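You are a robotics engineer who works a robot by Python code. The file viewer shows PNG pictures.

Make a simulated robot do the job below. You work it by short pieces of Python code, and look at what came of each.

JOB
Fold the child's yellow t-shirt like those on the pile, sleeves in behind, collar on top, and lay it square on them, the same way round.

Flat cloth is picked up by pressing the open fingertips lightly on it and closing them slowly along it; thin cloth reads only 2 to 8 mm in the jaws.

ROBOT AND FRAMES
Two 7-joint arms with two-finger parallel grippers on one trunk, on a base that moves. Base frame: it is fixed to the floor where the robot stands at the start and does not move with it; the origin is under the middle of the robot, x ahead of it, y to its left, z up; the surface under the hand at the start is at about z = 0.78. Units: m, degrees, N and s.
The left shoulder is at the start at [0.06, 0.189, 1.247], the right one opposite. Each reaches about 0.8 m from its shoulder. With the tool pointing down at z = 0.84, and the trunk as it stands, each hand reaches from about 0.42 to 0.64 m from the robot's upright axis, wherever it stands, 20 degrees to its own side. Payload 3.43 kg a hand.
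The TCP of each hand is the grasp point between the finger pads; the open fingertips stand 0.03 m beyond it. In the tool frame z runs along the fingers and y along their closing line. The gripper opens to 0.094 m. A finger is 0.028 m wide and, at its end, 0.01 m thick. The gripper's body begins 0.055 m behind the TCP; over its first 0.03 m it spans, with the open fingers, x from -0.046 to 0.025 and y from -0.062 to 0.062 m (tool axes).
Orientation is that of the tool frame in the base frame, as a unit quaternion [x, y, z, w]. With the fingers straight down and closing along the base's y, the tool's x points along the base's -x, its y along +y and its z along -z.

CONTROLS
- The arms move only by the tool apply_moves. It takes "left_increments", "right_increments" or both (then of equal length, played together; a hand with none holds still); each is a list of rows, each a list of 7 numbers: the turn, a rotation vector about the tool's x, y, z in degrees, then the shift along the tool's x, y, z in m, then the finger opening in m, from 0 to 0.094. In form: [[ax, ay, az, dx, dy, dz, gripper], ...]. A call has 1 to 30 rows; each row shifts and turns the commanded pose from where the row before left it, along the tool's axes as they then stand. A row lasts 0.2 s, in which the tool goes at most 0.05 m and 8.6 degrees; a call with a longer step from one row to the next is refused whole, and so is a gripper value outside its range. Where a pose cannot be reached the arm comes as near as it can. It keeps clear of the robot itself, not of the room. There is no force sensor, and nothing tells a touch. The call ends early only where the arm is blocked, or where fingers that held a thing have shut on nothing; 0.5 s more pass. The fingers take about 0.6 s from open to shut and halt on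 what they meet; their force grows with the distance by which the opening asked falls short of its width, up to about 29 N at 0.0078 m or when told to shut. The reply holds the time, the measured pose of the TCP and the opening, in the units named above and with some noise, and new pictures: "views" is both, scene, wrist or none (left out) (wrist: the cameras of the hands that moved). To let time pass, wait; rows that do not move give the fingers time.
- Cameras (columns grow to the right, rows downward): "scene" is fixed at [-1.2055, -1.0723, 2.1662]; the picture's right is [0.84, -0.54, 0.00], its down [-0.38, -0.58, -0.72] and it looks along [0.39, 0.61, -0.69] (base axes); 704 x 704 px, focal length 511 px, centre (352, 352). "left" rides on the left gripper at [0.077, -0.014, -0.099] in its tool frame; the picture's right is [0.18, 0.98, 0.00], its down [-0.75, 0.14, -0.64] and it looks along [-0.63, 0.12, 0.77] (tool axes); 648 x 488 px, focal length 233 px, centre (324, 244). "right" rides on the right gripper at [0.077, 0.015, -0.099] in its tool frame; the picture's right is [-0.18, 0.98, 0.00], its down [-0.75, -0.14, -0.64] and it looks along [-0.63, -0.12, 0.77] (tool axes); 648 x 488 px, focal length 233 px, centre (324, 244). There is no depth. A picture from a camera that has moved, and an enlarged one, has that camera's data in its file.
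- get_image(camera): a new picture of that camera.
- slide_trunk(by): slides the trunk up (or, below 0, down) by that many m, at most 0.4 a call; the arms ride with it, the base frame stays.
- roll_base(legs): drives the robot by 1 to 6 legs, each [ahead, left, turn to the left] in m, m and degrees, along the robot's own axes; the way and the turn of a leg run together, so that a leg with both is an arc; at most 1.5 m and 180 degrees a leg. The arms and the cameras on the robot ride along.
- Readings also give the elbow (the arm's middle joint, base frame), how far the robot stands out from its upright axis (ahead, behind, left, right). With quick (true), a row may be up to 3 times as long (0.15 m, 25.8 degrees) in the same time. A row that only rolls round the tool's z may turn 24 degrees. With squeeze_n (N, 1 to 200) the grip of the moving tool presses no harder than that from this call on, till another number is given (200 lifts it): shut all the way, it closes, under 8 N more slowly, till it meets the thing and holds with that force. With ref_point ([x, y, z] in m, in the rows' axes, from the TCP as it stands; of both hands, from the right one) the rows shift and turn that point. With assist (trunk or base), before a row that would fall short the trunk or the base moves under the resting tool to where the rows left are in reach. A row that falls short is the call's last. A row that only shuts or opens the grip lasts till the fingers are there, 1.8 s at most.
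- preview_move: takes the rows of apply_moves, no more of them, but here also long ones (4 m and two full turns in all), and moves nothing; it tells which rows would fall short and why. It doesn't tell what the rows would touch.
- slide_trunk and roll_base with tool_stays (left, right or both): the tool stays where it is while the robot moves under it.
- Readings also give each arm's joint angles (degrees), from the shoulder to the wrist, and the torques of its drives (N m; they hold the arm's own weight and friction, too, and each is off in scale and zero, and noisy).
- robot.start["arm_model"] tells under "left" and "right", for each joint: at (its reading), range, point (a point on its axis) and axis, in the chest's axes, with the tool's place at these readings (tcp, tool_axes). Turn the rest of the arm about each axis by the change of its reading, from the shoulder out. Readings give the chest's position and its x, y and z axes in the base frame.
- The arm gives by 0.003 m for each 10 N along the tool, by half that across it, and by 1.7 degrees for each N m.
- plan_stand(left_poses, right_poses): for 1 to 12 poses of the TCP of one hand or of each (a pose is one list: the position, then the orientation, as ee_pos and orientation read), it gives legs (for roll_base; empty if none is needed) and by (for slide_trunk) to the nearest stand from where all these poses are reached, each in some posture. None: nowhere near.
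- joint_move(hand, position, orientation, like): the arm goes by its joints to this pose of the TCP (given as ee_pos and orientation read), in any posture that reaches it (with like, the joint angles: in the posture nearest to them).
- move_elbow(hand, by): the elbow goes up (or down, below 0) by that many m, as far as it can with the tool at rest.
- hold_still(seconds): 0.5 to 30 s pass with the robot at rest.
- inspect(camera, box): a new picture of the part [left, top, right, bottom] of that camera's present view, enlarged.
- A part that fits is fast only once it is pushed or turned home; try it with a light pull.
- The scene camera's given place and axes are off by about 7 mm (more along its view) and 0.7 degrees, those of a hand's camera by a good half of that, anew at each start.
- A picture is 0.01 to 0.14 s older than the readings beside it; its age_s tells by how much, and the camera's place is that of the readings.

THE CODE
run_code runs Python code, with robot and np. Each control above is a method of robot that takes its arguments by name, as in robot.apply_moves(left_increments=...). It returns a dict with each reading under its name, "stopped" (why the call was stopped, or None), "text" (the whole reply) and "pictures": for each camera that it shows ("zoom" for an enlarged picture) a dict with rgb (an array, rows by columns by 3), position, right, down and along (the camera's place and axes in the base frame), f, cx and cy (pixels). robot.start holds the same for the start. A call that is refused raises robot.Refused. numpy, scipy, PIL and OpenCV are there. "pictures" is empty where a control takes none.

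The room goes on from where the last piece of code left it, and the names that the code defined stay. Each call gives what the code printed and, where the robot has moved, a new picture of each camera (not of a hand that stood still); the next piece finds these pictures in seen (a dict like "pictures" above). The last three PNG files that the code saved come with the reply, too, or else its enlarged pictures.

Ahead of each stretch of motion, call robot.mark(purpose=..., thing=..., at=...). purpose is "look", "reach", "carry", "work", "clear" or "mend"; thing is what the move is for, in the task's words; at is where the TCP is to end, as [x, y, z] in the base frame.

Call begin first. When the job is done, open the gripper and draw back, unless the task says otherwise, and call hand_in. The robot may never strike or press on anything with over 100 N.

Request:
begin()

```text
The code runs in /workdir/runs/start0.
time_s: 0.0
left_ee_pos: [0.3435, -0.0482, 1.0344]
left_orientation: [0.001, 1.0, 0.004, -0.004]
left_opening: 0.094
left_joint angles: [-39.9, 30.6, 15.9, 107.4, 0.0, 26.7, 39.8]
left_joint torques: [0.34, -8.86, -9.84, -1.95, 0.14, 0.1, 0.14]
left_elbow: [0.2289, 0.048, 1.4681]
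right_ee_pos: [0.2682, -0.3785, 1.0536]
right_orientation: [-0.003, 1.0, -0.002, 0.0]
right_opening: 0.094
right_joint angles: [42.1, 10.1, 29.8, 120.7, -0.6, 19.3, -41.9]
right_joint torques: [0.08, -8.65, -8.51, -3.29, 0.01, -0.2, -0.07]
right_elbow: [0.1761, -0.2941, 1.5029]
trunk travel left (down, up): [-0.819, 0.171]
robot x, y, heading: [-0.0019, 0.0007, -0.2]
stands out: [0.4, 0.23, 0.28, 0.44]
chest position: [0.0014, -0.0018, 1.2467]
chest axes: [[1.0, 0.0, -0.001], [0.0, 1.0, 0.0013], [0.001, -0.0013, 1.0]]
at 0 s; pictures: scene, right, left
```

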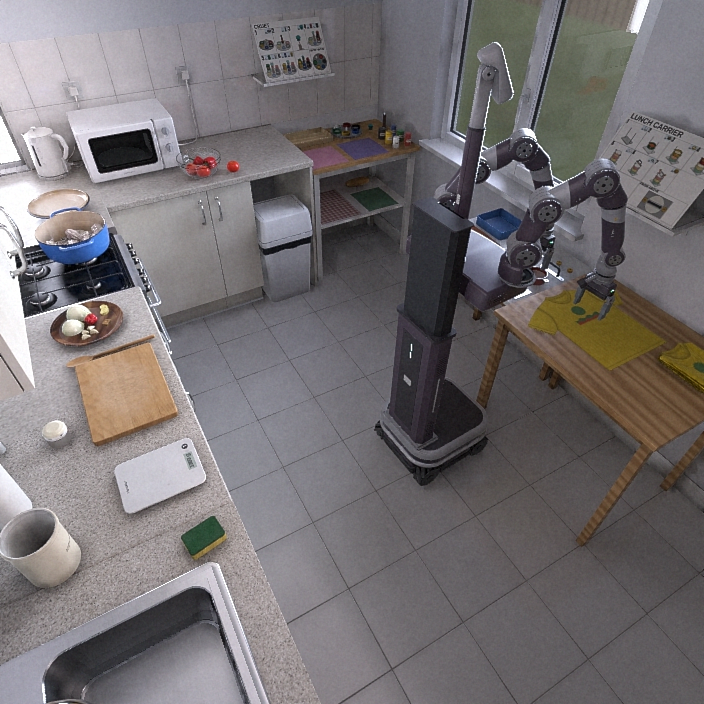

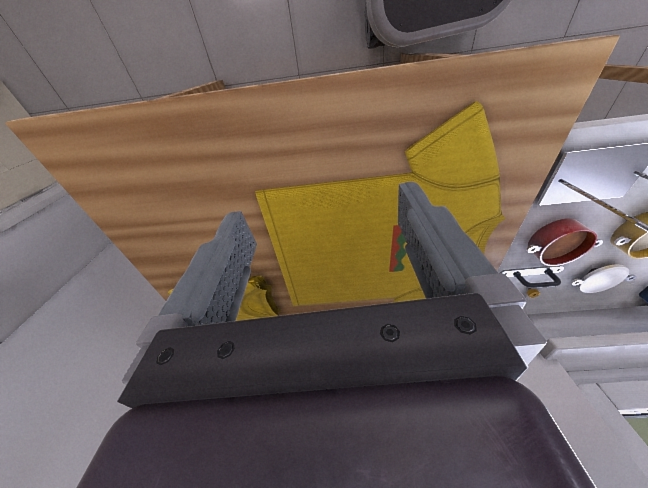

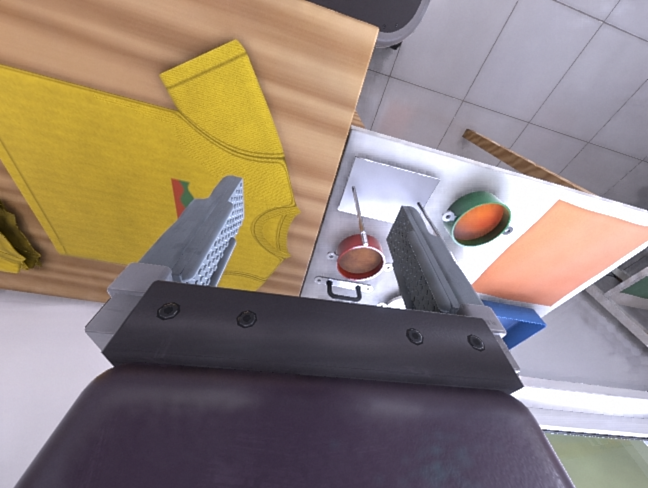

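```python
import pprint
print(robot.start.keys())
pprint.pprint(robot.start["arm_model"])
for k,v in robot.start['pictures'].items():
    print(k,{a:b for a,b in v.items() if a!='rgb'})
r=robot.inspect(camera='scene',box=[490,250,704,464])
r2=robot.inspect(camera='scene',box=[634,320,704,400])
```

```text
dict_keys(['stopped', 'text', 'time_s', 'left_ee_pos', 'left_orientation', 'left_opening', 'left_joint angles', 'left_joint torques', 'left_elbow', 'right_ee_pos', 'right_orientation', 'right_opening', 'right_joint angles', 'right_joint torques', 'right_elbow', 'trunk travel left (down, up)', 'robot x, y, heading', 'stands out', 'chest position', 'chest axes', 'pictures', 'arm_model'])
{'left': {'at': [-39.86, 30.61, 15.85, 107.44, -0.05, 26.67, 39.83],
          'axis': [[-0.001, 0.0013, 1.0],
                   [0.6409, 0.7676, -0.0003],
                   [0.6409, 0.7676, -0.0003],
                   [0.6409, 0.7676, -0.0003],
                   [-0.3386, 0.2831, 0.8973],
                   [0.6415, 0.7671, 0.0],
                   [0.0063, -0.0054, 1.0]],
          'point': [[0.0588, 0.1903, -0.0998],
                    [0.0587, 0.1904, 0.0002],
                    [0.1206, 0.1388, 0.137],
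                    [0.2272, 0.0498, 0.2214],
                    [0.2804, 0.0054, 0.1591],
                    [0.3427, -0.0467, -0.006],
                    [0.3423, -0.0463, -0.076]],
          'range': [[-129.0, 129.0],
                    [-18.0, 155.0],
                    [-26.0, 95.0],
                    [2.0, 147.0],
                    [-164.0, 164.0],
                    [-115.0, 55.0],
                    [-172.0, 172.0]],
          'slides': [False, False, False, False, False, False, False],
          'tcp': [0.3414, -0.0456, -0.211],
          'tool_axes': [[-1.0, 0.0013, 0.0063],
                        [0.0013, 1.0, 0.0053],
                        [-0.0063, 0.0054, -1.0]]},
 'right': {'at': [42.12, 10.07, 29.78, 120.66, -0.64, 19.26, -41.92],
           'axis': [[0.001, -0.0013, -1.0],
                    [0.6707, 0.7417, -0.0003],
                    [0.6707, 0.7417, -0.0003],
                    [0.6707, 0.7417, -0.0003],
                    [0.2484, -0.225, -0.9422],
                    [0.6628, 0.7488, -0.004],
                    [0.0016, -0.0068, -1.0]],
           'point': [[0.0588, -0.1873, -0.0993],
                     [0.0587, -0.1872, 0.0007],
                     [0.0792, -0.2056, 0.1571],
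                     [0.1743, -0.2916, 0.2569],
                     [0.22, -0.333, 0.187],
                     [0.2657, -0.3744, 0.0137],
                     [0.2658, -0.3748, -0.0563]],
           'range': [[-129.0, 129.0],
                     [-18.0, 155.0],
                     [-26.0, 95.0],
                     [2.0, 147.0],
                     [-164.0, 164.0],
                     [-115.0, 55.0],
                     [-172.0, 172.0]],
           'slides': [False, False, False, False, False, False, False],
           'tcp': [0.266, -0.3757, -0.1913],
           'tool_axes': [[-1.0, -0.0071, -0.0015],
                         [-0.007, 1.0, -0.0068],
                         [0.0016, -0.0068, -1.0]]}}
scene {'position': array([-1.2055, -1.0723,  2.1662]), 'right': array([ 0.84  , -0.5426,  0.    ]), 'down': array([-0.3756, -0.5815, -0.7217]), 'along': array([ 0.3916,  0.6062, -0.6922]), 'f': 511.0, 'cx': 352.0, 'cy': 352.0, 'age_s': 0.029}
right {'position': array([ 0.1913, -0.3641,  1.1531]), 'right': array([ 0.1767,  0.9843, -0.0053]), 'down': array([ 0.7557, -0.1321,  0.6415]), 'along': array([ 0.6307, -0.1173, -0.7671]), 'f': 233.3, 'cx': 324.0, 'cy': 244.0, 'age_s': 0.034}
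left {'position': array([ 0.2673, -0.0636,  1.1348]), 'right': array([-0.1832,  0.983 ,  0.0087]), 'down': array([0.7597, 0.1359, 0.6359]), 'along': array([ 0.6239,  0.1232, -0.7717]), 'f': 233.3, 'cx': 324.0, 'cy': 244.0, 'age_s': 0.029}
at 0 s; pictures: 002_zoom.png, 003_zoom.png
```

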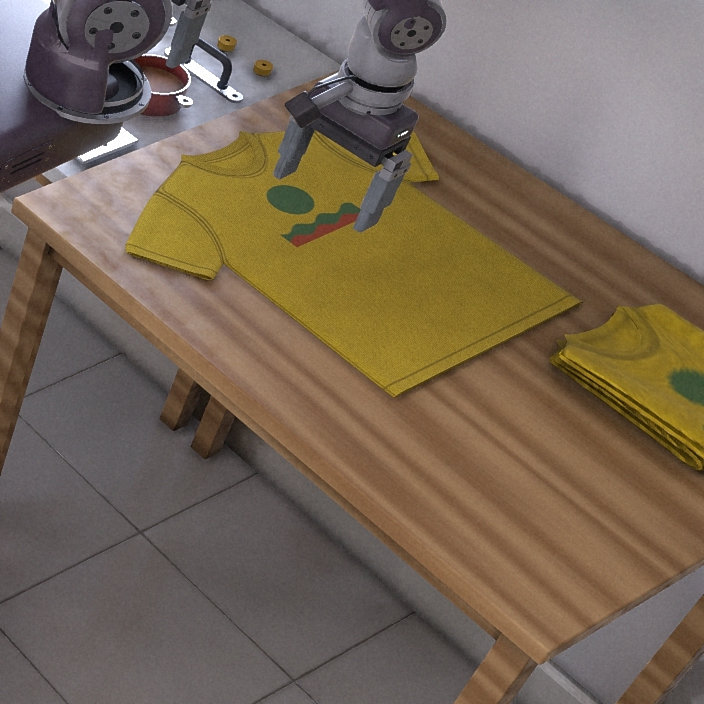

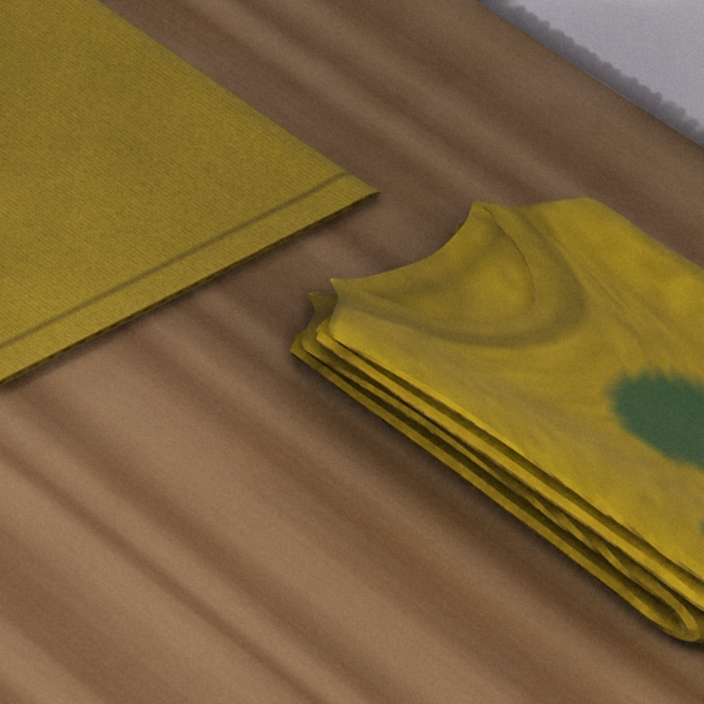

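```python
import cv2
from PIL import Image, ImageDraw
from scipy.spatial.transform import Rotation as R
def ray(p,u,v):
    d=np.array(p['along'])+np.array(p['right'])*(u-p['cx'])/p['f']+np.array(p['down'])*(v-p['cy'])/p['f']
    return np.array(p['position']),d/np.linalg.norm(d)
def bp(p,u,v,z=0.78):
    o,d=ray(p,u,v); return o+d*(z-o[2])/d[2]
def proj(p,P):
    d=np.asarray(P)-np.array(p['position']); w=d@np.array(p['along'])
    return np.stack([p['cx']+p['f']*(d@np.array(p['right']))/w,p['cy']+p['f']*(d@np.array(p['down']))/w],-1)
def tri(obs):
    A=np.zeros((3,3));b=np.zeros(3)
    for p,u,v in obs:
        o,d=ray(p,u,v);M=np.eye(3)-np.outer(d,d);A+=M;b+=M@o
    X=np.linalg.solve(A,b)
    return X,[np.linalg.norm(np.cross(X-ray(p,u,v)[0],ray(p,u,v)[1])) for p,u,v in obs]
def ortho(p,xr=(0.15,0.9),yr=(-1.1,0.1),z=0.78,s=1000,name=None,grid=0.05):
    # picture: up = +x, right = -y
    xs=np.arange(xr[1],xr[0],-1/s);ys=np.arange(yr[1],yr[0],-1/s)
    Y,X=np.meshgrid(ys,xs)
    P=np.stack([X,Y,np.full_like(X,z)],-1)
    uv=proj(p,P).astype(np.float32)
    w=(P-np.array(p['position']))@np.array(p['along'])
    uv[w<0.01]=-10
    im=cv2.remap(np.ascontiguousarray(p['rgb']),uv[...,0]-0.5,uv[...,1]-0.5,cv2.INTER_CUBIC)
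    I=Image.fromarray(im);D=ImageDraw.Draw(I,'RGBA')
    if grid:
        for x in np.arange(np.ceil(xr[0]/grid)*grid,xr[1],grid):
            r=(xr[1]-x)*s;D.line([(0,r),(I.width,r)],fill=(0,255,255,70));D.text((2,r),'%.2f'%x,fill=(255,255,255,255))
        for y in np.arange(np.ceil(yr[0]/grid)*grid,yr[1],grid):
            c=(yr[1]-y)*s;D.line([(c,0),(c,I.height)],fill=(0,255,255,70));D.text((c+2,2),'%.2f'%y,fill=(255,255,255,255))
    if name: I.save(name)
    return I
z1=r['pictures']['zoom'];z2=r2['pictures']['zoom']
P0=robot.start['pictures']
ortho(z1,name='o1.png');ortho(P0['right'],name='o2.png');ortho(P0['left'],name='o3.png')
```

```text
at 0 s; pictures: o1.png, o2.png, o3.png
```

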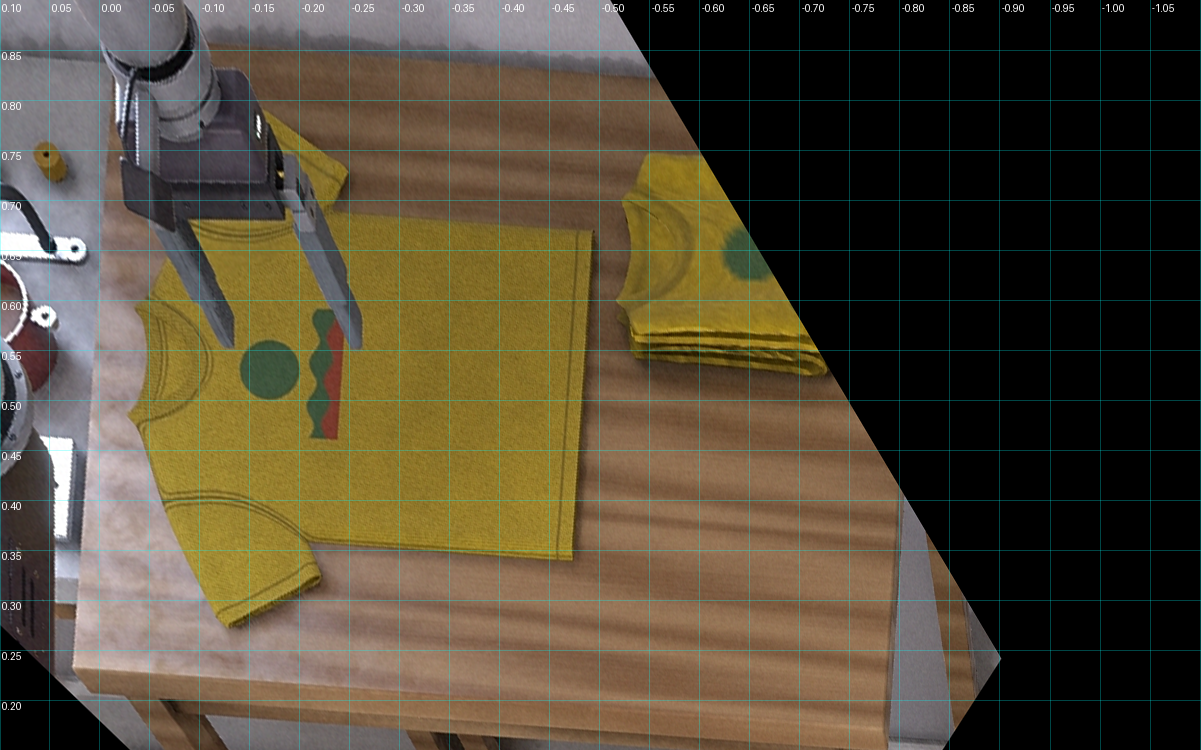

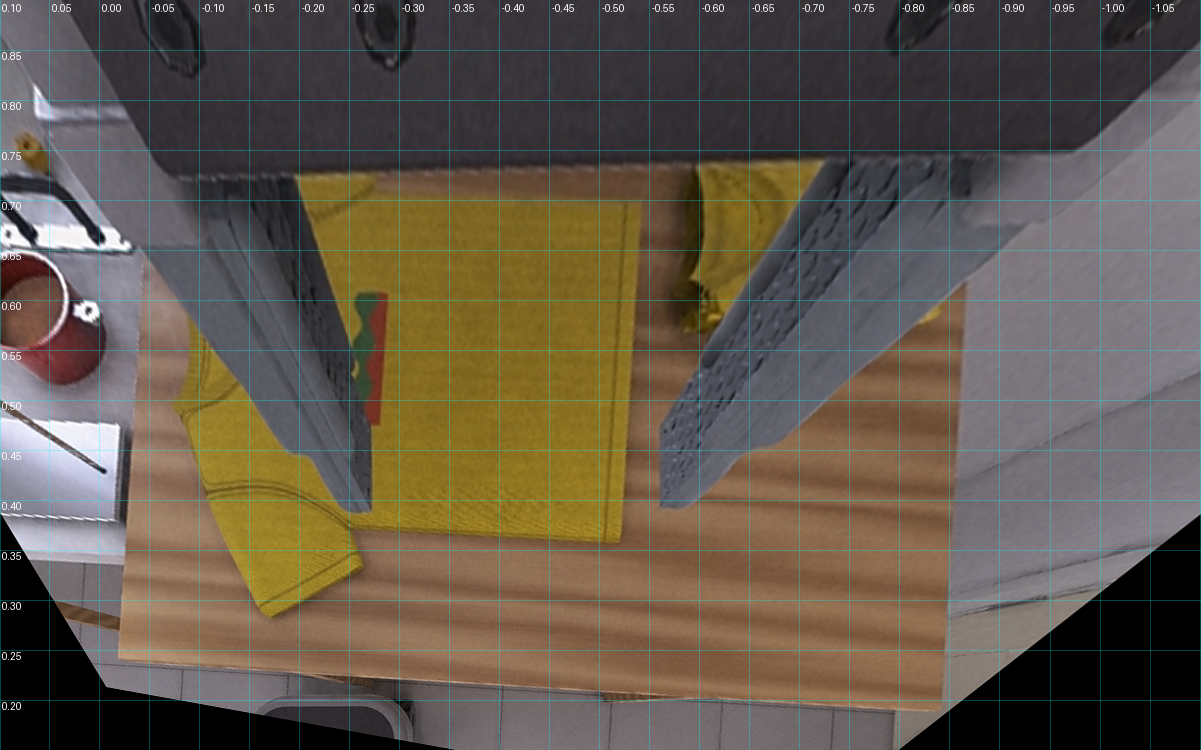

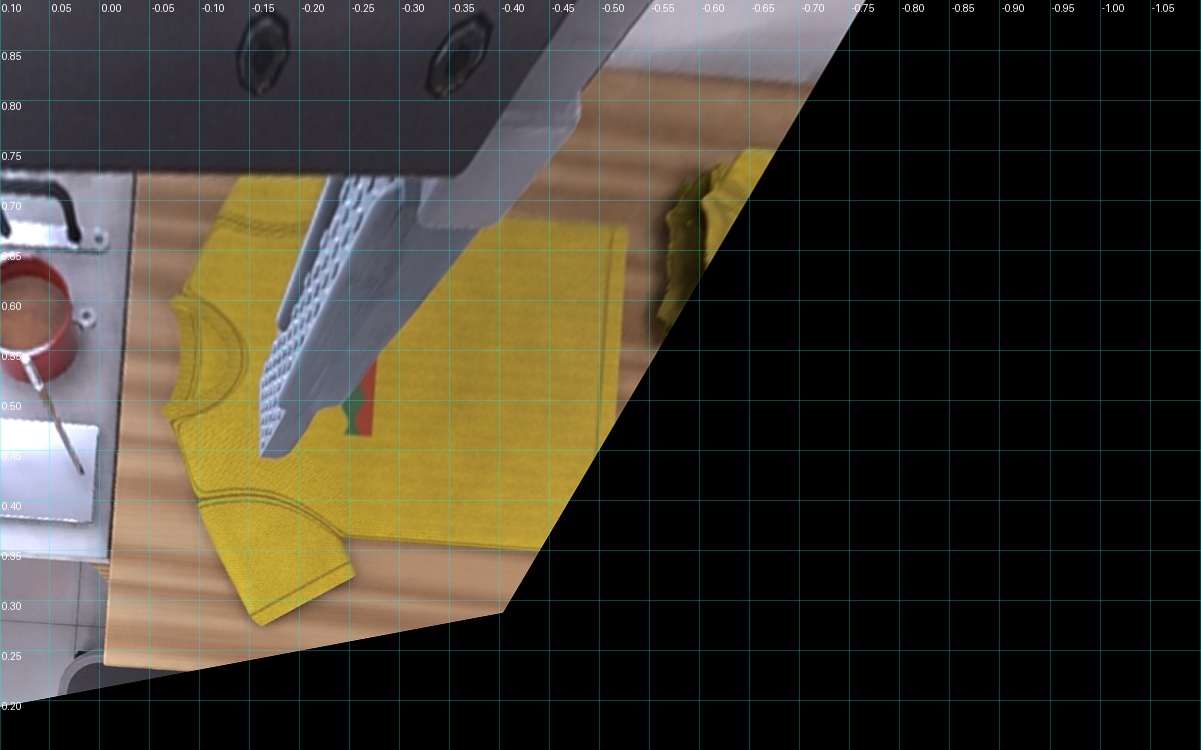

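```python
za=robot.inspect(camera='scene',box=[520,280,590,350])['pictures']['zoom']
zb=robot.inspect(camera='left',box=[0,170,110,280])['pictures']['zoom']
zc=robot.inspect(camera='right',box=[200,240,310,350])['pictures']['zoom']
```

```text
at 0 s; pictures: 004_zoom.png, 005_zoom.png, 006_zoom.png
```

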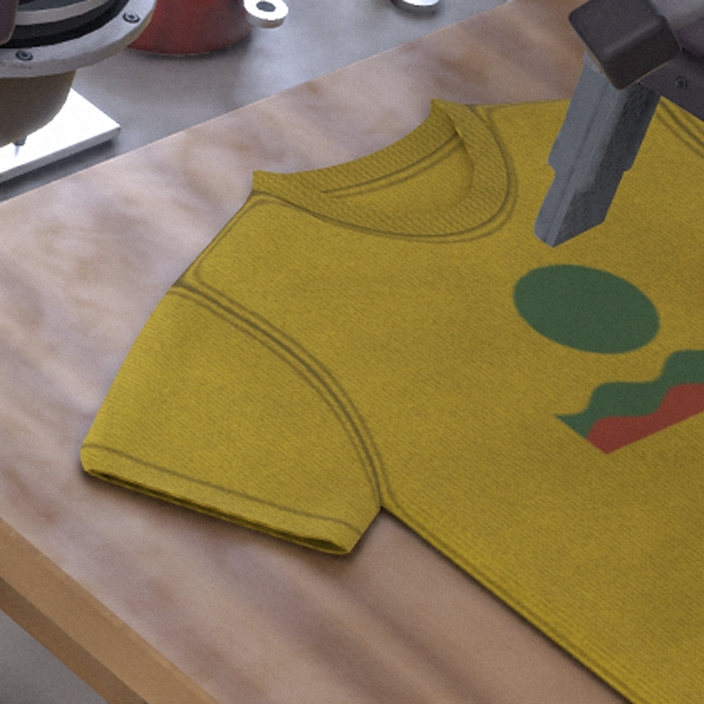

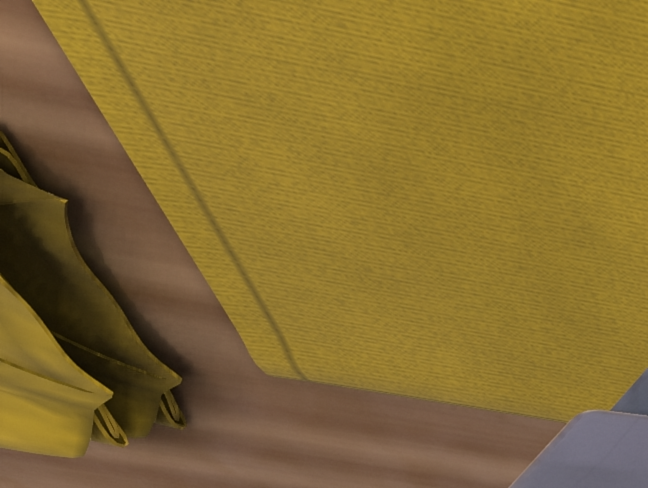

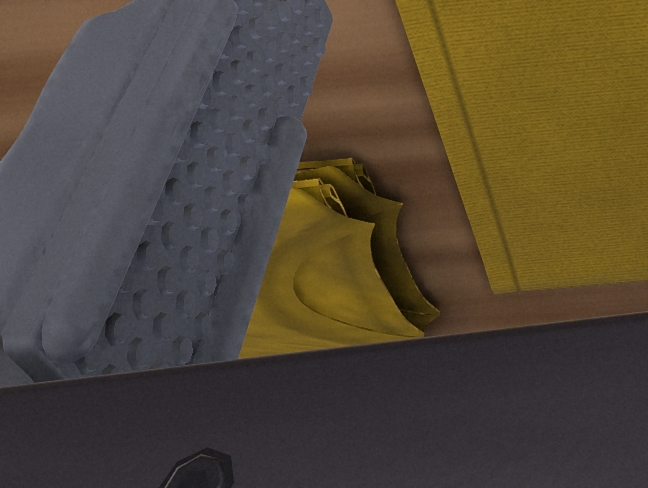

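```python
zd=robot.inspect(camera='scene',box=[360,250,704,594])['pictures']['zoom']
ze=robot.inspect(camera='scene',box=[400,100,680,380])['pictures']['zoom']
zf=robot.inspect(camera='left',box=[140,20,340,300])['pictures']['zoom']
```

```text
at 0 s; pictures: 007_zoom.png, 008_zoom.png, 009_zoom.png
```

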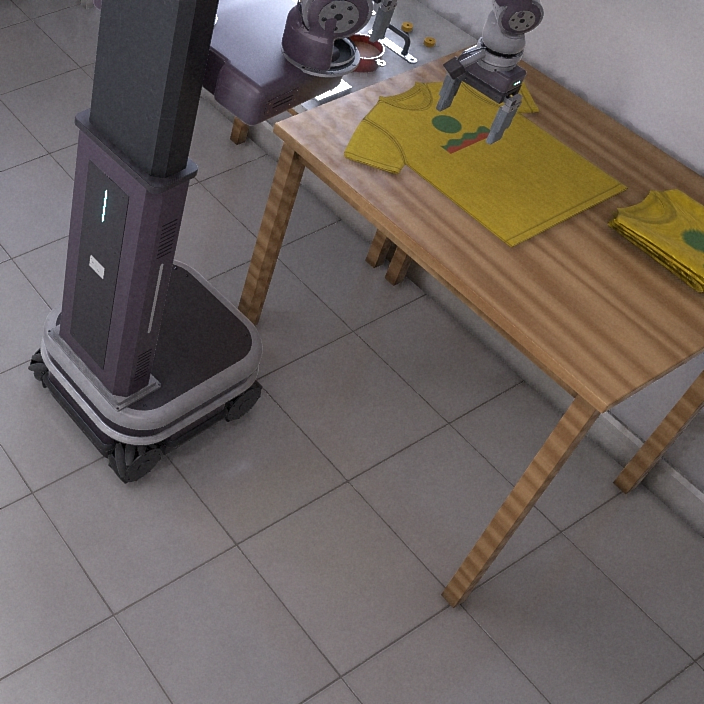

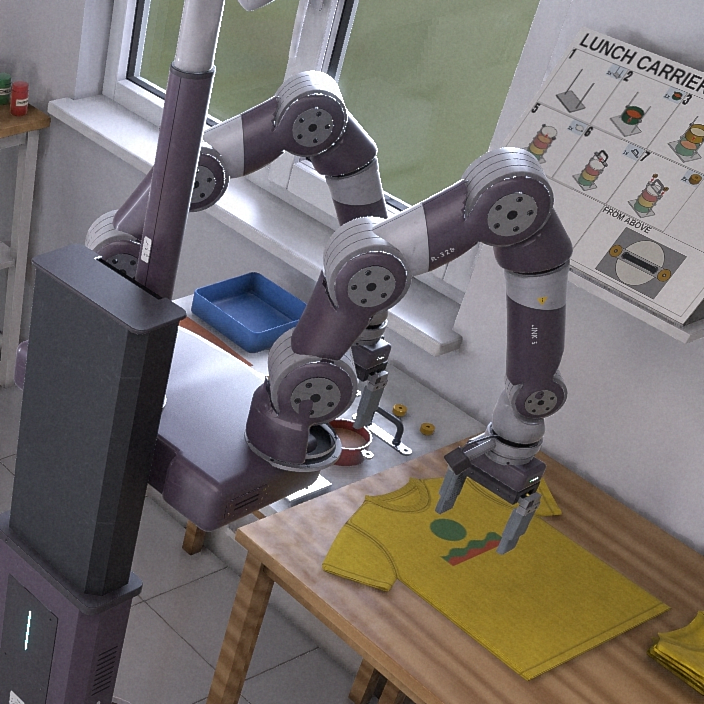

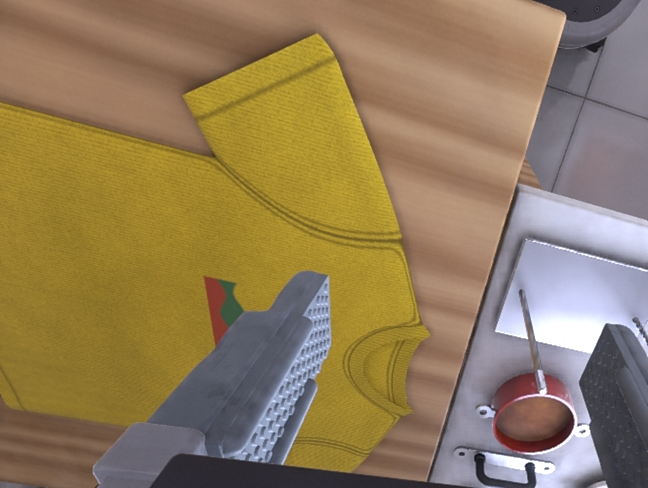

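```python
from scipy.optimize import least_squares
S,Lc,Rc=P0['scene'],P0['left'],P0['right']
obs={
'hemN':[('s',z1,395,397),('r',Rc,255.5,191)],
'hemF':[('s',z1,582,302),('r',zc,495,294),('l',zb,264,373)],
'slvNt':[('s',za,81,457),('r',Rc,478,101),('l',zf,318,33)],
'slvNb':[('s',za,349,552),('r',Rc,405,151),('l',zf,183,96)],
'neckN':[('s',za,253,171),('r',Rc,503,214),('l',zf,430,331)],
'neckF':[('s',za,433,99),('l',zf,411,411)],
'pitN':[('s',za,382,507),('l',zf,215,156)],
'red':[('s',za,607,453),('l',zf,205,277),('r',Rc,393,226)],
'tNL':[('s',z1,14,200),('r',Rc,620,36),('l',zf,565,14)],
'tNR':[('s',z1,546,651),('r',Rc,8,122)],
}
free={'pNeckN':[('s',z2,331,279),('r',zc,374,223)],'pNeckF':[('s',z2,473,202),('r',zc,424,336),('l',zb,112,395)],
'p2NeckN':[('s',z2,309,293),('r',zc,403,204),('l',zb,67,200)],'p2NeckF':[('r',zc,439,314),('l',zb,181,380)]}
def corr(p,c):
    q=dict(p);Rm=R.from_rotvec(c[3:]).as_matrix()
    q['position']=np.array(p['position'])+c[:3]
    for k in('right','down','along'):q[k]=Rm@np.array(p[k])
    return q
names=list(obs);fn=list(free)
def unpack(x):
    C={'s':x[:6],'l':x[6:12],'r':x[12:18]};z=x[18]
    Pn={n:np.r_[x[19+2*i:21+2*i],z-(0.003 if n[0]=='t' else 0)] for i,n in enumerate(names)}
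    o=19+2*len(names)
    Pn.update({n:x[o+3*i:o+3*i+3] for i,n in enumerate(fn)})
    return C,z,Pn
def res(x):
    C,z,Pn=unpack(x);e=[]
    for n,ol in {**obs,**free}.items():
        for c,p,u,v in ol:
            q=corr(p,C[c]);o,d=ray(q,u,v);e+=list(np.cross(Pn[n]-o,d)/0.0015)
    e+=list(C['s'][:3]/0.007)+list(C['s'][3:]/0.012)
    for c in 'lr':e+=list(C[c][:3]/0.005)+list(C[c][3:]/0.008)
    e.append((z-0.783)/0.02)
    return np.array(e)
x0=np.r_[np.zeros(18),0.78,np.concatenate([bp(*obs[n][-1][1:])[:2] for n in names]),np.concatenate([bp(*free[n][-1][1:]) for n in fn])]
sol=least_squares(res,x0);C,zt,Pn=unpack(sol.x)
np.set_printoptions(precision=4,suppress=True,linewidth=150)
print(C,zt,sol.cost);pprint.pprint(Pn)
cs=C['s']
for n,(p,u,v,z) in dict(legNL=(zd,250,322,0),legNR=(zd,453,603,0),legFR=(zd,625,490,0),wheelRF=(zd,245,418,0),wheelRB=(zd,130,482,0),slvFb=(z1,438,180,zt),wall=(z1,560,190,zt)).items():
    print(n,bp(corr(p,cs),u,v,z))
ortho(corr(z1,cs),z=zt,name='o1.png');ortho(corr(Rc,C['r']),z=zt,name='o2.png');ortho(corr(Lc,C['l']),z=zt,name='o3.png')
```

```text
{'s': array([ 0.0036, -0.0013,  0.0033, -0.0147, -0.004 , -0.0061]), 'l': array([ 0.0016, -0.0017, -0.0006, -0.0086, -0.0037,  0.0026]), 'r': array([-0.0034,  0.0024, -0.0013,  0.0186,  0.0023, -0.004 ])} 0.7861772847524664 21.144310039514735
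{'hemF': array([ 0.6766, -0.5277,  0.7862]),
 'hemN': array([ 0.3485, -0.5055,  0.7862]),
 'neckF': array([ 0.5949, -0.0739,  0.7862]),
 'neckN': array([ 0.4833, -0.0675,  0.7862]),
 'p2NeckF': array([ 0.6839, -0.563 ,  0.7905]),
 'p2NeckN': array([ 0.5843, -0.5516,  0.791 ]),
 'pNeckF': array([ 0.6717, -0.5646,  0.8128]),
 'pNeckN': array([ 0.5721, -0.5597,  0.8129]),
 'pitN': array([ 0.3626, -0.2443,  0.7862]),
 'red': array([ 0.4665, -0.273 ,  0.7862]),
 'slvNb': array([ 0.328 , -0.2569,  0.7862]),
 'slvNt': array([ 0.2779, -0.1614,  0.7862]),
 'tNL': array([ 0.2378, -0.0097,  0.7832]),
 'tNR': array([ 0.1832, -0.8096,  0.7832])}
legNL [0.397  0.0203 0.    ]
legNR [ 0.2201 -0.7911  0.    ]
legFR [ 0.7844 -0.8304  0.    ]
wheelRF [ 0.1724 -0.1983  0.    ]
wheelRB [-0.1796 -0.1837  0.    ]
slvFb [ 0.7317 -0.2849  0.7862]
wall [ 0.8495 -0.384   0.7862]
at 0 s; pictures: o1.png, o2.png, o3.png
```

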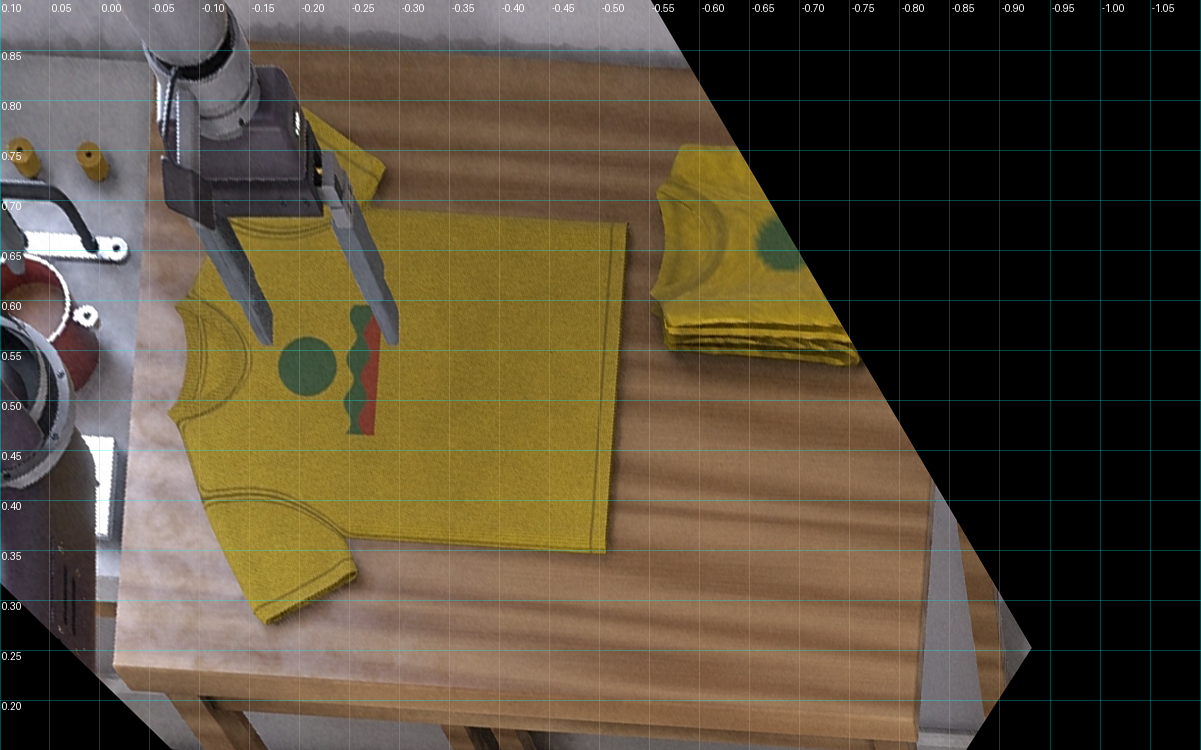

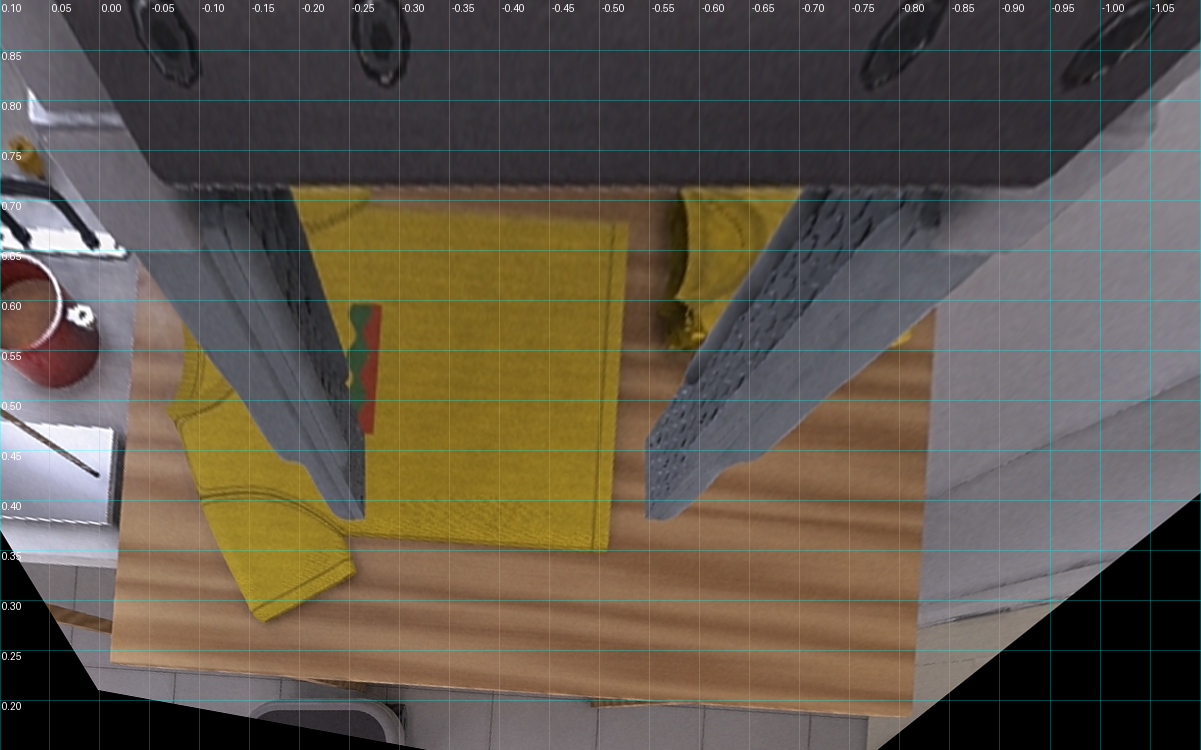

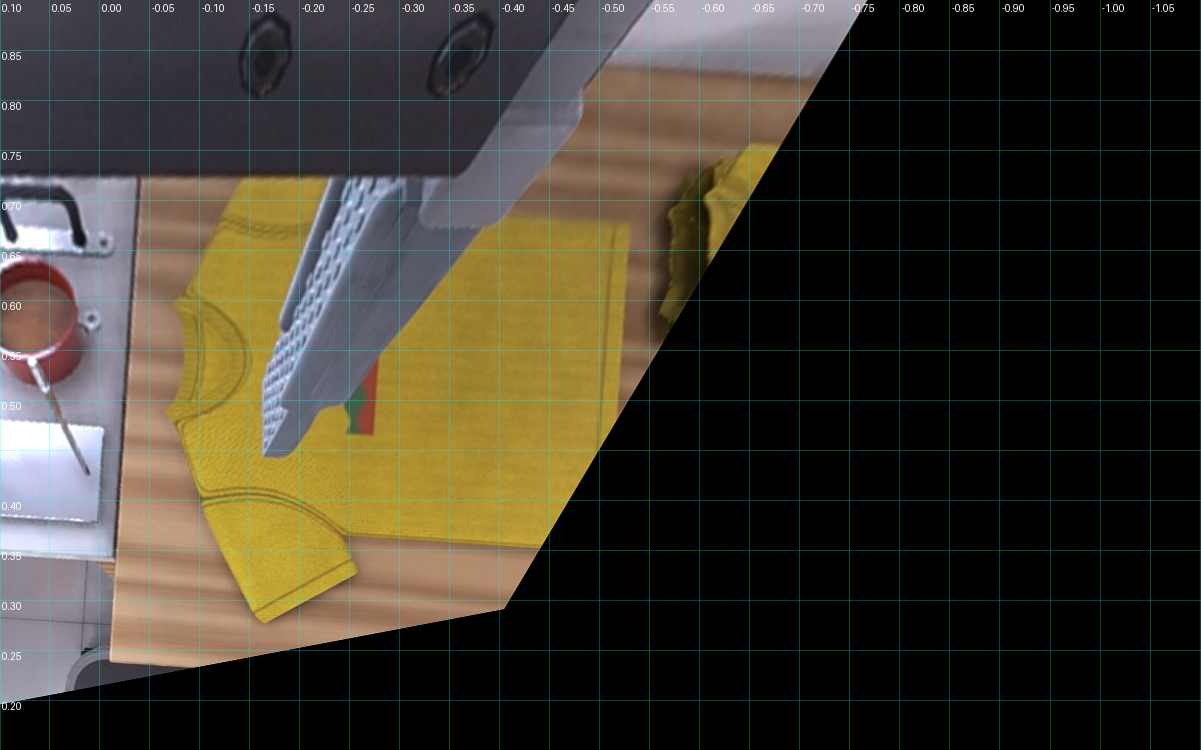

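```python
import time
AM=robot.start['arm_model']
def fk(h,q,pts=False):
    m=AM[h];Rm=np.eye(3);t=np.zeros(3);P=[]
    for i in range(7):
        a=np.array(m['axis'][i]);a=a/np.linalg.norm(a);p=np.array(m['point'][i])
        P.append(Rm@p+t)
        Ri=R.from_rotvec(a*np.radians(q[i]-m['at'][i])).as_matrix()
        t=t+Rm@(p-Ri@p);Rm=Rm@Ri
    tcp=Rm@np.array(m['tcp'])+t;T=Rm@np.array(m['tool_axes']).T
    return (tcp,T,P) if pts else (tcp,T)
def ik(h,p,T,q0=None):
    m=AM[h];lo,hi=np.array(m['range']).T
    q0=np.array(m['at'] if q0 is None else q0,float)
    def f(q):
        a,b=fk(h,q);return np.r_[(a-p)*1000,R.from_matrix(b@T.T).as_rotvec()*300,(q-q0)*0.002]
    s=least_squares(f,np.clip(q0,lo+3.1,hi-3.1),bounds=(lo+3,hi-3),max_nfev=60)
    return s.x,np.linalg.norm(s.fun[:6])
T0=np.array([[-1,0,0],[0,1,0],[0,0,-1.]]).T
def Rz(a):return R.from_euler('z',a,degrees=True).as_matrix()
def Ry(a):return R.from_euler('y',a,degrees=True).as_matrix()
def Rx(a):return R.from_euler('x',a,degrees=True).as_matrix()
for tilt in(0,25,45):
  print('tilt out',tilt)
  for z in(0.815,0.95,1.1,1.2):
    ok=[]
    for x in np.arange(0.2,0.85,0.03):
        q,e=ik('left',np.array([x,0.19,z-1.247]),Ry(-tilt)@Rz(-90)@T0,[0,50,20,80,0,20,-90])
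        if e<1.5:ok.append(round(x,2))
    print(z,ok[:1],ok[-1:])
zs=robot.inspect(camera='scene',box=[574,110,704,240])['pictures']['zoom']
zg=robot.inspect(camera='right',box=[330,0,648,150])['pictures']['zoom']
zh=robot.inspect(camera='left',box=[290,0,490,150])['pictures']['zoom']
print(robot.preview_move(left_increments=[[0,0,90,0.1,0,0,0.05]])['text'])
```

```text
tilt out 0
0.815 [np.float64(0.2)] [np.float64(0.59)]
0.95 [np.float64(0.2)] [np.float64(0.59)]
1.1 [np.float64(0.23)] [np.float64(0.53)]
1.2 [np.float64(0.26)] [np.float64(0.41)]
tilt out 25
0.815 [np.float64(0.2)] [np.float64(0.68)]
0.95 [np.float64(0.2)] [np.float64(0.71)]
1.1 [np.float64(0.32)] [np.float64(0.71)]
1.2 [np.float64(0.35)] [np.float64(0.68)]
tilt out 45
0.815 [np.float64(0.2)] [np.float64(0.71)]
0.95 [np.float64(0.2)] [np.float64(0.77)]
1.1 [np.float64(0.35)] [np.float64(0.77)]
1.2 [np.float64(0.38)] [np.float64(0.77)]
every row is in reach
at 0 s; pictures: scene, 010_zoom.png, 011_zoom.png, 012_zoom.png
```

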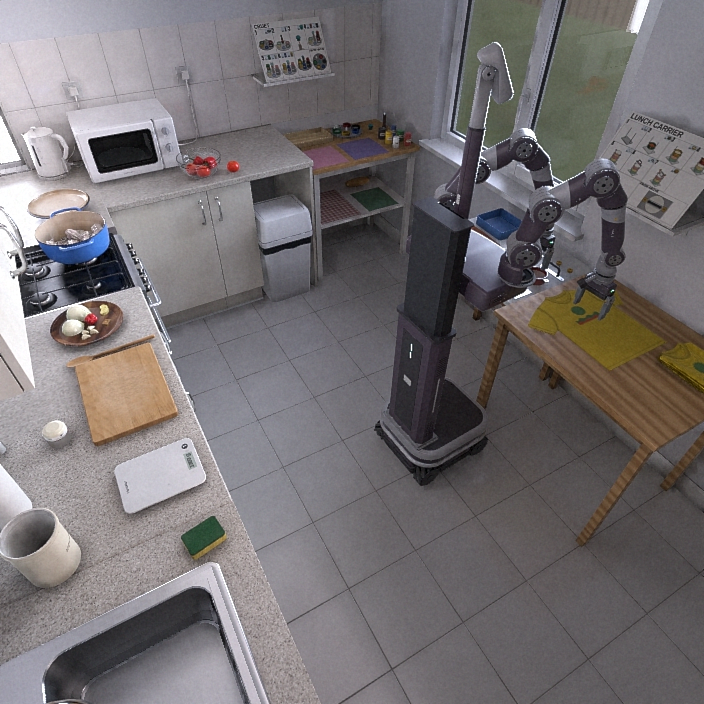

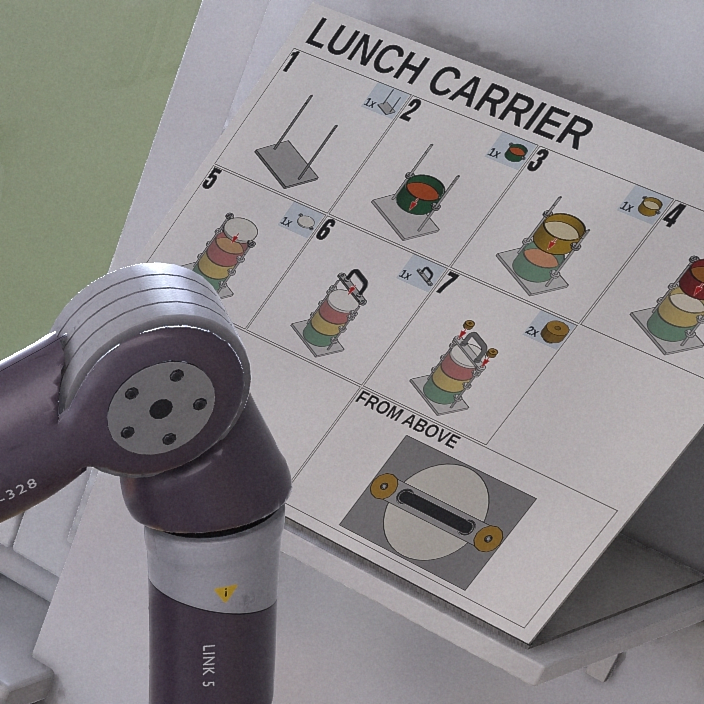

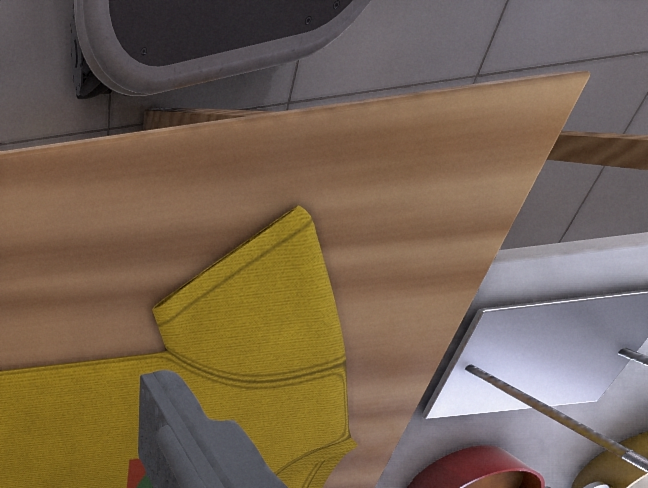

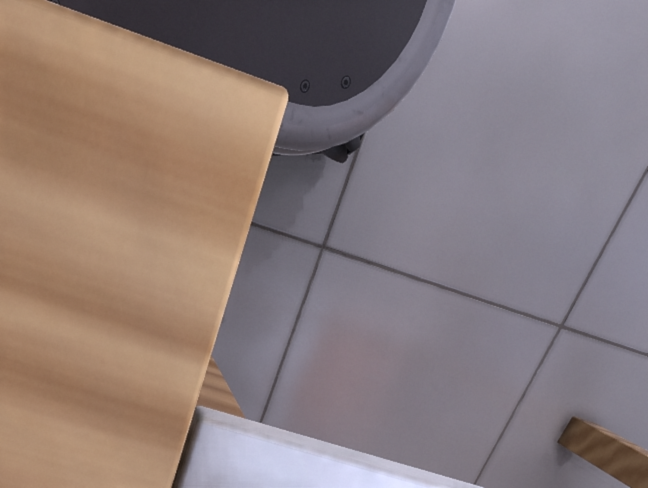

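```python
TH=-3.9
U=Rz(TH)@np.array([1.,0,0]);V=Rz(TH)@np.array([0,-1.,0]);O=np.r_[Pn['tNL'][:2],0]
def W(u,v,z=0):return O+u*U+v*V+np.array([0,0,z])
def uv(P):d=np.asarray(P)-O;return np.array([d@U,d@V,d[2]])
for n in Pn:print(n,uv(Pn[n]))
print('wall',uv([0.8495,-0.384,0]))
q=corr(zs,cs)
def onu(p,a,b,u):
    o,d=ray(p,a,b);return o+d*(u-(o-O)@U)/(d@U)
print('board top-left',uv(onu(q,319,5,0.635)),'top right',uv(onu(q,703,148,0.635)))
B=onu(q,704,580,0.635);print('shelf back (at least)',uv(B))
print('shelf front right',uv(bp(q,541,672,B[2])),uv(bp(q,283,537,B[2])))
for z in(0.15,0.2,0.25):
    print(z,[bp(corr(zg,C['r']),a,b,z)[:2] for a,b in[(130,96),(280,62),(78,30)]],[bp(corr(zh,C['l']),a,b,z)[:2] for a,b in[(290,155),(445,30)]])
print('wheel',bp(corr(zh,C['l']),343,161,0.05),bp(corr(zg,C['r']),82,98,0.05))
for z in (0.2,0.3):print('leg NL',bp(corr(zd,cs),240,312,z))
print('leg NR',[bp(corr(zd,cs),a,b,0) for a,b in[(443,597),(453,606),(465,599)]])
```

```text
hemN [0.1442 0.4871 0.7862]
hemF [0.473  0.487  0.7862]
slvNt [0.0503 0.1486 0.7862]
slvNb [0.1068 0.2405 0.7862]
neckN [0.2488 0.041  0.7862]
neckF [0.3607 0.0397 0.7862]
pitN [0.1404 0.2256 0.7862]
red [0.2461 0.2471 0.7862]
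tNL [0.     0.     0.7832]
tNR [-0.0001  0.8018  0.7832]
pNeckN [0.371  0.526  0.8129]
pNeckF [0.4706 0.5241 0.8128]
p2NeckN [0.3826 0.5171 0.791 ]
p2NeckF [0.4826 0.5216 0.7905]
wall [0.6357 0.3318 0.    ]
board top-left [ 0.635  -0.1273  1.4535] top right [0.635  0.1756 1.4568]
shelf back (at least) [0.635  0.3102 1.2081]
shelf front right [0.4285 0.3342 1.2081] [0.4248 0.1305 1.2081]
0.15 [array([ 0.2217, -0.1216]), array([0.2228, 0.1097]), array([ 0.1298, -0.1997])] [array([0.228, 0.109]), array([0.1172, 0.2199])]
0.2 [array([ 0.22  , -0.1336]), array([0.221 , 0.0862]), array([ 0.1327, -0.2078])] [array([0.2301, 0.1001]), array([0.1249, 0.2054])]
0.25 [array([ 0.2183, -0.1456]), array([0.2193, 0.0627]), array([ 0.1356, -0.2159])] [array([0.2321, 0.0913]), array([0.1326, 0.1909])]
wheel [0.2178 0.1858 0.05  ] [ 0.2123 -0.1818  0.05  ]
leg NL [ 0.251  -0.0439  0.2   ]
leg NL [ 0.1773 -0.0962  0.3   ]
leg NR [array([ 0.2128, -0.7704,  0.    ]), array([ 0.2147, -0.7955,  0.    ]), array([ 0.2493, -0.7993,  0.    ])]
at 0 s; pictures: none, as the robot has not moved
```

```python
print(robot.preview_move(left_increments=[[0,0,-90,-0.35,0,0,0.05]])['text'])
# board plane
def pl(p,a,b):
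    n=np.cross(ray(p,*a)[1],ray(p,*b)[1]);return n/np.linalg.norm(n)
n1=pl(q,(319,5),(152,258));n2=pl(q,(528,643),(703,371))
for n in(n1,n2):
    d=np.cross(n,V);d/=np.linalg.norm(d);print(d@U,d[2])
    N=np.cross(d,V);o,dd=ray(q,528,643);A=onu(q,319,5,0.635);X=o+dd*((A-o)@N)/(dd@N);print(uv(X),uv(bp(q,541,672,X[2])))
from scipy.interpolate import PchipInterpolator,CubicSpline
from scipy.spatial.transform import Slerp
H=('left','right')
last=dict(robot.start);cmd={};grip={h:0.094 for h in H}
def meas(h):return np.array(last[h+'_ee_pos']),R.from_quat(last[h+'_orientation']).as_matrix()
def sync(hs=H):
    for h in hs:cmd[h]=meas(h)
sync()
def show():
    for h in H:
        p,T=meas(h);print(h,'uvz',uv(p),'err',np.round((p-cmd[h][0])*1000,1),'ang',round(np.degrees(R.from_matrix(T@cmd[h][1].T).magnitude()),1),'open',last[h+'_opening'],'q',last[h+'_joint angles'],'tq',last[h+'_joint torques'])
    b=last['robot x, y, heading'];print('t',last['time_s'],'base',b,uv([b[0],b[1],0])[:2],'chest z',last['chest position'][2],'stopped',last['stopped'])
def rows_of(h,poses):
    p,T=cmd[h];out=[]
    for p2,T2,g in poses:
        out.append([float(a) for a in np.r_[np.degrees(R.from_matrix(T.T@T2).as_rotvec()),T.T@(p2-p),g]]);p,T=p2,T2
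    return out
def play(pl_,views=None,preview=False,**kw):
    global last
    n=len(next(iter(pl_.values())))
    if preview:
        k=max(1,int(np.ceil(n/30)));idx=list(range(k-1,n-1,k))+[n-1]
        t=robot.preview_move(**{h+'_increments':rows_of(h,[ps[i] for i in idx]) for h,ps in pl_.items()})['text'];print(n,'rows:',t);return
    for a in range(0,n,30):
        args={h+'_increments':rows_of(h,ps[a:a+30]) for h,ps in pl_.items()}
        if views and a+30>=n:args['views']=views
        last=robot.apply_moves(**args,**kw)
        for h,ps in pl_.items():
            e=ps[a:a+30][-1];cmd[h]=(e[0],e[1]);grip[h]=e[2]
        if last['stopped']:
            print('STOPPED',last['text']);sync(list(pl_));break
    return last
def path(h,way,n,ease=0.25):
    # way: (p,T,g,s) with s in (0,1]; smooth curve from the commanded pose
    ss=[0]+[w[3] for w in way];ps=np.array([cmd[h][0]]+[w[0] for w in way]);gs=[grip[h]]+[w[2] for w in way]
    sl=Slerp(ss,R.from_matrix([cmd[h][1]]+[w[1] for w in way]));f=PchipInterpolator(ss,ps)
    t=(np.arange(n)+0.5)/n;v=np.minimum(1,np.minimum(t,1-t)/ease+0.15) if ease else np.ones(n);s=np.minimum(np.cumsum(v)/v.sum(),1)
    return [(f(a),sl(a).as_matrix(),float(np.interp(a,ss,gs))) for a in s]
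def steps(pl_):
    for h,ps in pl_.items():
        r_=np.array(rows_of(h,ps));print(h,'max turn %.1f max step %.3f'%(np.linalg.norm(r_[:,:3],axis=1).max(),np.linalg.norm(r_[:,3:6],axis=1).max()))
def TT(yaw,tilt=0,side=0):
    # yaw from the table's frame; tilt>0: fingers lean toward the wall; side>0: fingers lean toward the left
    return Rz(TH)@Rx(side)@Ry(-tilt)@Rz(yaw)@T0
def tview(p,name=None,z=0.787,ur=(-0.05,0.68),vr=(-0.05,0.85),s=1200,grid=0.05):
    us=np.arange(ur[1],ur[0],-1/s);vs=np.arange(vr[0],vr[1],1/s);Vv,Uu=np.meshgrid(vs,us)
    P=O+Uu[...,None]*U+Vv[...,None]*V+np.array([0,0,z]);m=proj(p,P).astype(np.float32)
    m[((P-np.array(p['position']))@np.array(p['along']))<0.01]=-10
    I=Image.fromarray(cv2.remap(np.ascontiguousarray(p['rgb']),m[...,0]-0.5,m[...,1]-0.5,cv2.INTER_CUBIC));D=ImageDraw.Draw(I,'RGBA')
    if grid:
        for x in np.arange(np.ceil(ur[0]/grid)*grid,ur[1],grid):
            r_=(ur[1]-x)*s;D.line([(0,r_),(I.width,r_)],fill=(0,255,255,60));D.text((2,r_),'%.2f'%x,fill=(255,255,255,255))
        for y in np.arange(np.ceil(vr[0]/grid)*grid,vr[1],grid):
            c=(y-vr[0])*s;D.line([(c,0),(c,I.height)],fill=(0,255,255,60));D.text((c+2,2),'%.2f'%y,fill=(255,255,255,255))
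    if name:I.save(name)
    return I
print(W(-0.225,0.33))
```

```text
left hand would fall short: row 1 (row 1: joint 6 at its end (1 is at the shoulder); short by 0.15 m and 38.0 degrees; no clear posture reaches the last pose from here; it does with the base 0.2 m ahead and 0.0 to the left; with assist the robot looks for a place from which the rows are in reach)
0.46070269170780354 0.8875545221862062
[0.4959 0.2861 1.1855] [0.4707 0.3147 1.1855]
-0.23777904746863462 -0.9713192701603879
[0.5609 0.2556 1.151 ] [0.5349 0.2852 1.151 ]
[-0.0091 -0.3236  0.    ]
at 0 s; pictures: scene
```

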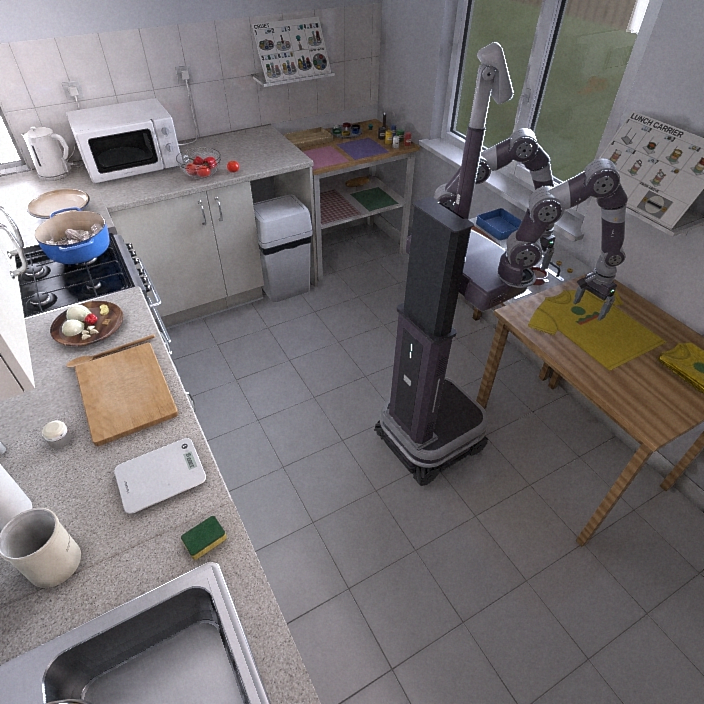

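```python
def leg_to(u,v,head):
    b=last['robot x, y, heading'];t=W(u,v)[:2]-np.array(b[:2]);dh=head-b[2]
    d=Rz(-(b[2]+dh/2))[:2,:2]@t;a=np.radians(dh)/2
    if abs(a)>1e-6:d=d*a/np.sin(a)
    return [float(d[0]),float(d[1]),float(dh)]
robot.mark(purpose='reach',thing="yellow t-shirt",at=[float(a) for a in W(0.214,0.085,0.815)])
lg=leg_to(-0.227,0.33,TH);print(lg)
last=robot.roll_base(legs=[lg]);sync();show();print(last['text'])
```

```text
[0.002404738771145065, -0.3243781398833423, -3.6999999999999997]
left uvz [0.1219 0.3703 1.0348] err [0. 0. 0.] ang 0.0 open 0.094 q [-39.8, 30.6, 15.8, 107.4, 0.0, 26.8, 39.7] tq [-0.14, -8.53, -10.2, -2.07, 0.07, 0.12, 0.14]
right uvz [0.0502 0.7012 1.0547] err [0. 0. 0.] ang 0.0 open 0.094 q [42.0, 10.0, 29.7, 120.7, -0.7, 19.4, -41.8] tq [0.28, -8.17, -8.37, -3.15, 0.04, -0.15, -0.05]
t 2.4 base [-0.0047, -0.3189, -3.0] [-0.2209  0.325 ] chest z 1.247 stopped None
time_s: 2.4
left_ee_pos: [0.3343, -0.3874, 1.0348]
left_orientation: [0.029, 1.0, 0.003, -0.004]
left_opening: 0.094
left_joint angles: [-39.8, 30.6, 15.8, 107.4, 0.0, 26.8, 39.7]
left_joint torques: [-0.14, -8.53, -10.2, -2.07, 0.07, 0.12, 0.14]
left_elbow: [0.2251, -0.2871, 1.4679]
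right_ee_pos: [0.2402, -0.7127, 1.0547]
right_orientation: [0.024, 1.0, -0.003, -0.001]
right_opening: 0.094
right_joint angles: [42.0, 10.0, 29.7, 120.7, -0.7, 19.4, -41.8]
right_joint torques: [0.28, -8.17, -8.37, -3.15, 0.04, -0.15, -0.05]
right_elbow: [0.152, -0.6251, 1.5031]
trunk travel left (down, up): [-0.819, 0.171]
robot x, y, heading: [-0.0047, -0.3189, -3.0]
stands out: [0.4, 0.23, 0.28, 0.43]
chest position: [-0.0053, -0.3217, 1.247]
chest axes: [[0.9984, -0.0567, -0.001], [0.0567, 0.9984, -0.0009], [0.0011, 0.0009, 1.0]]
at 2 s; pictures: scene, right, left
```

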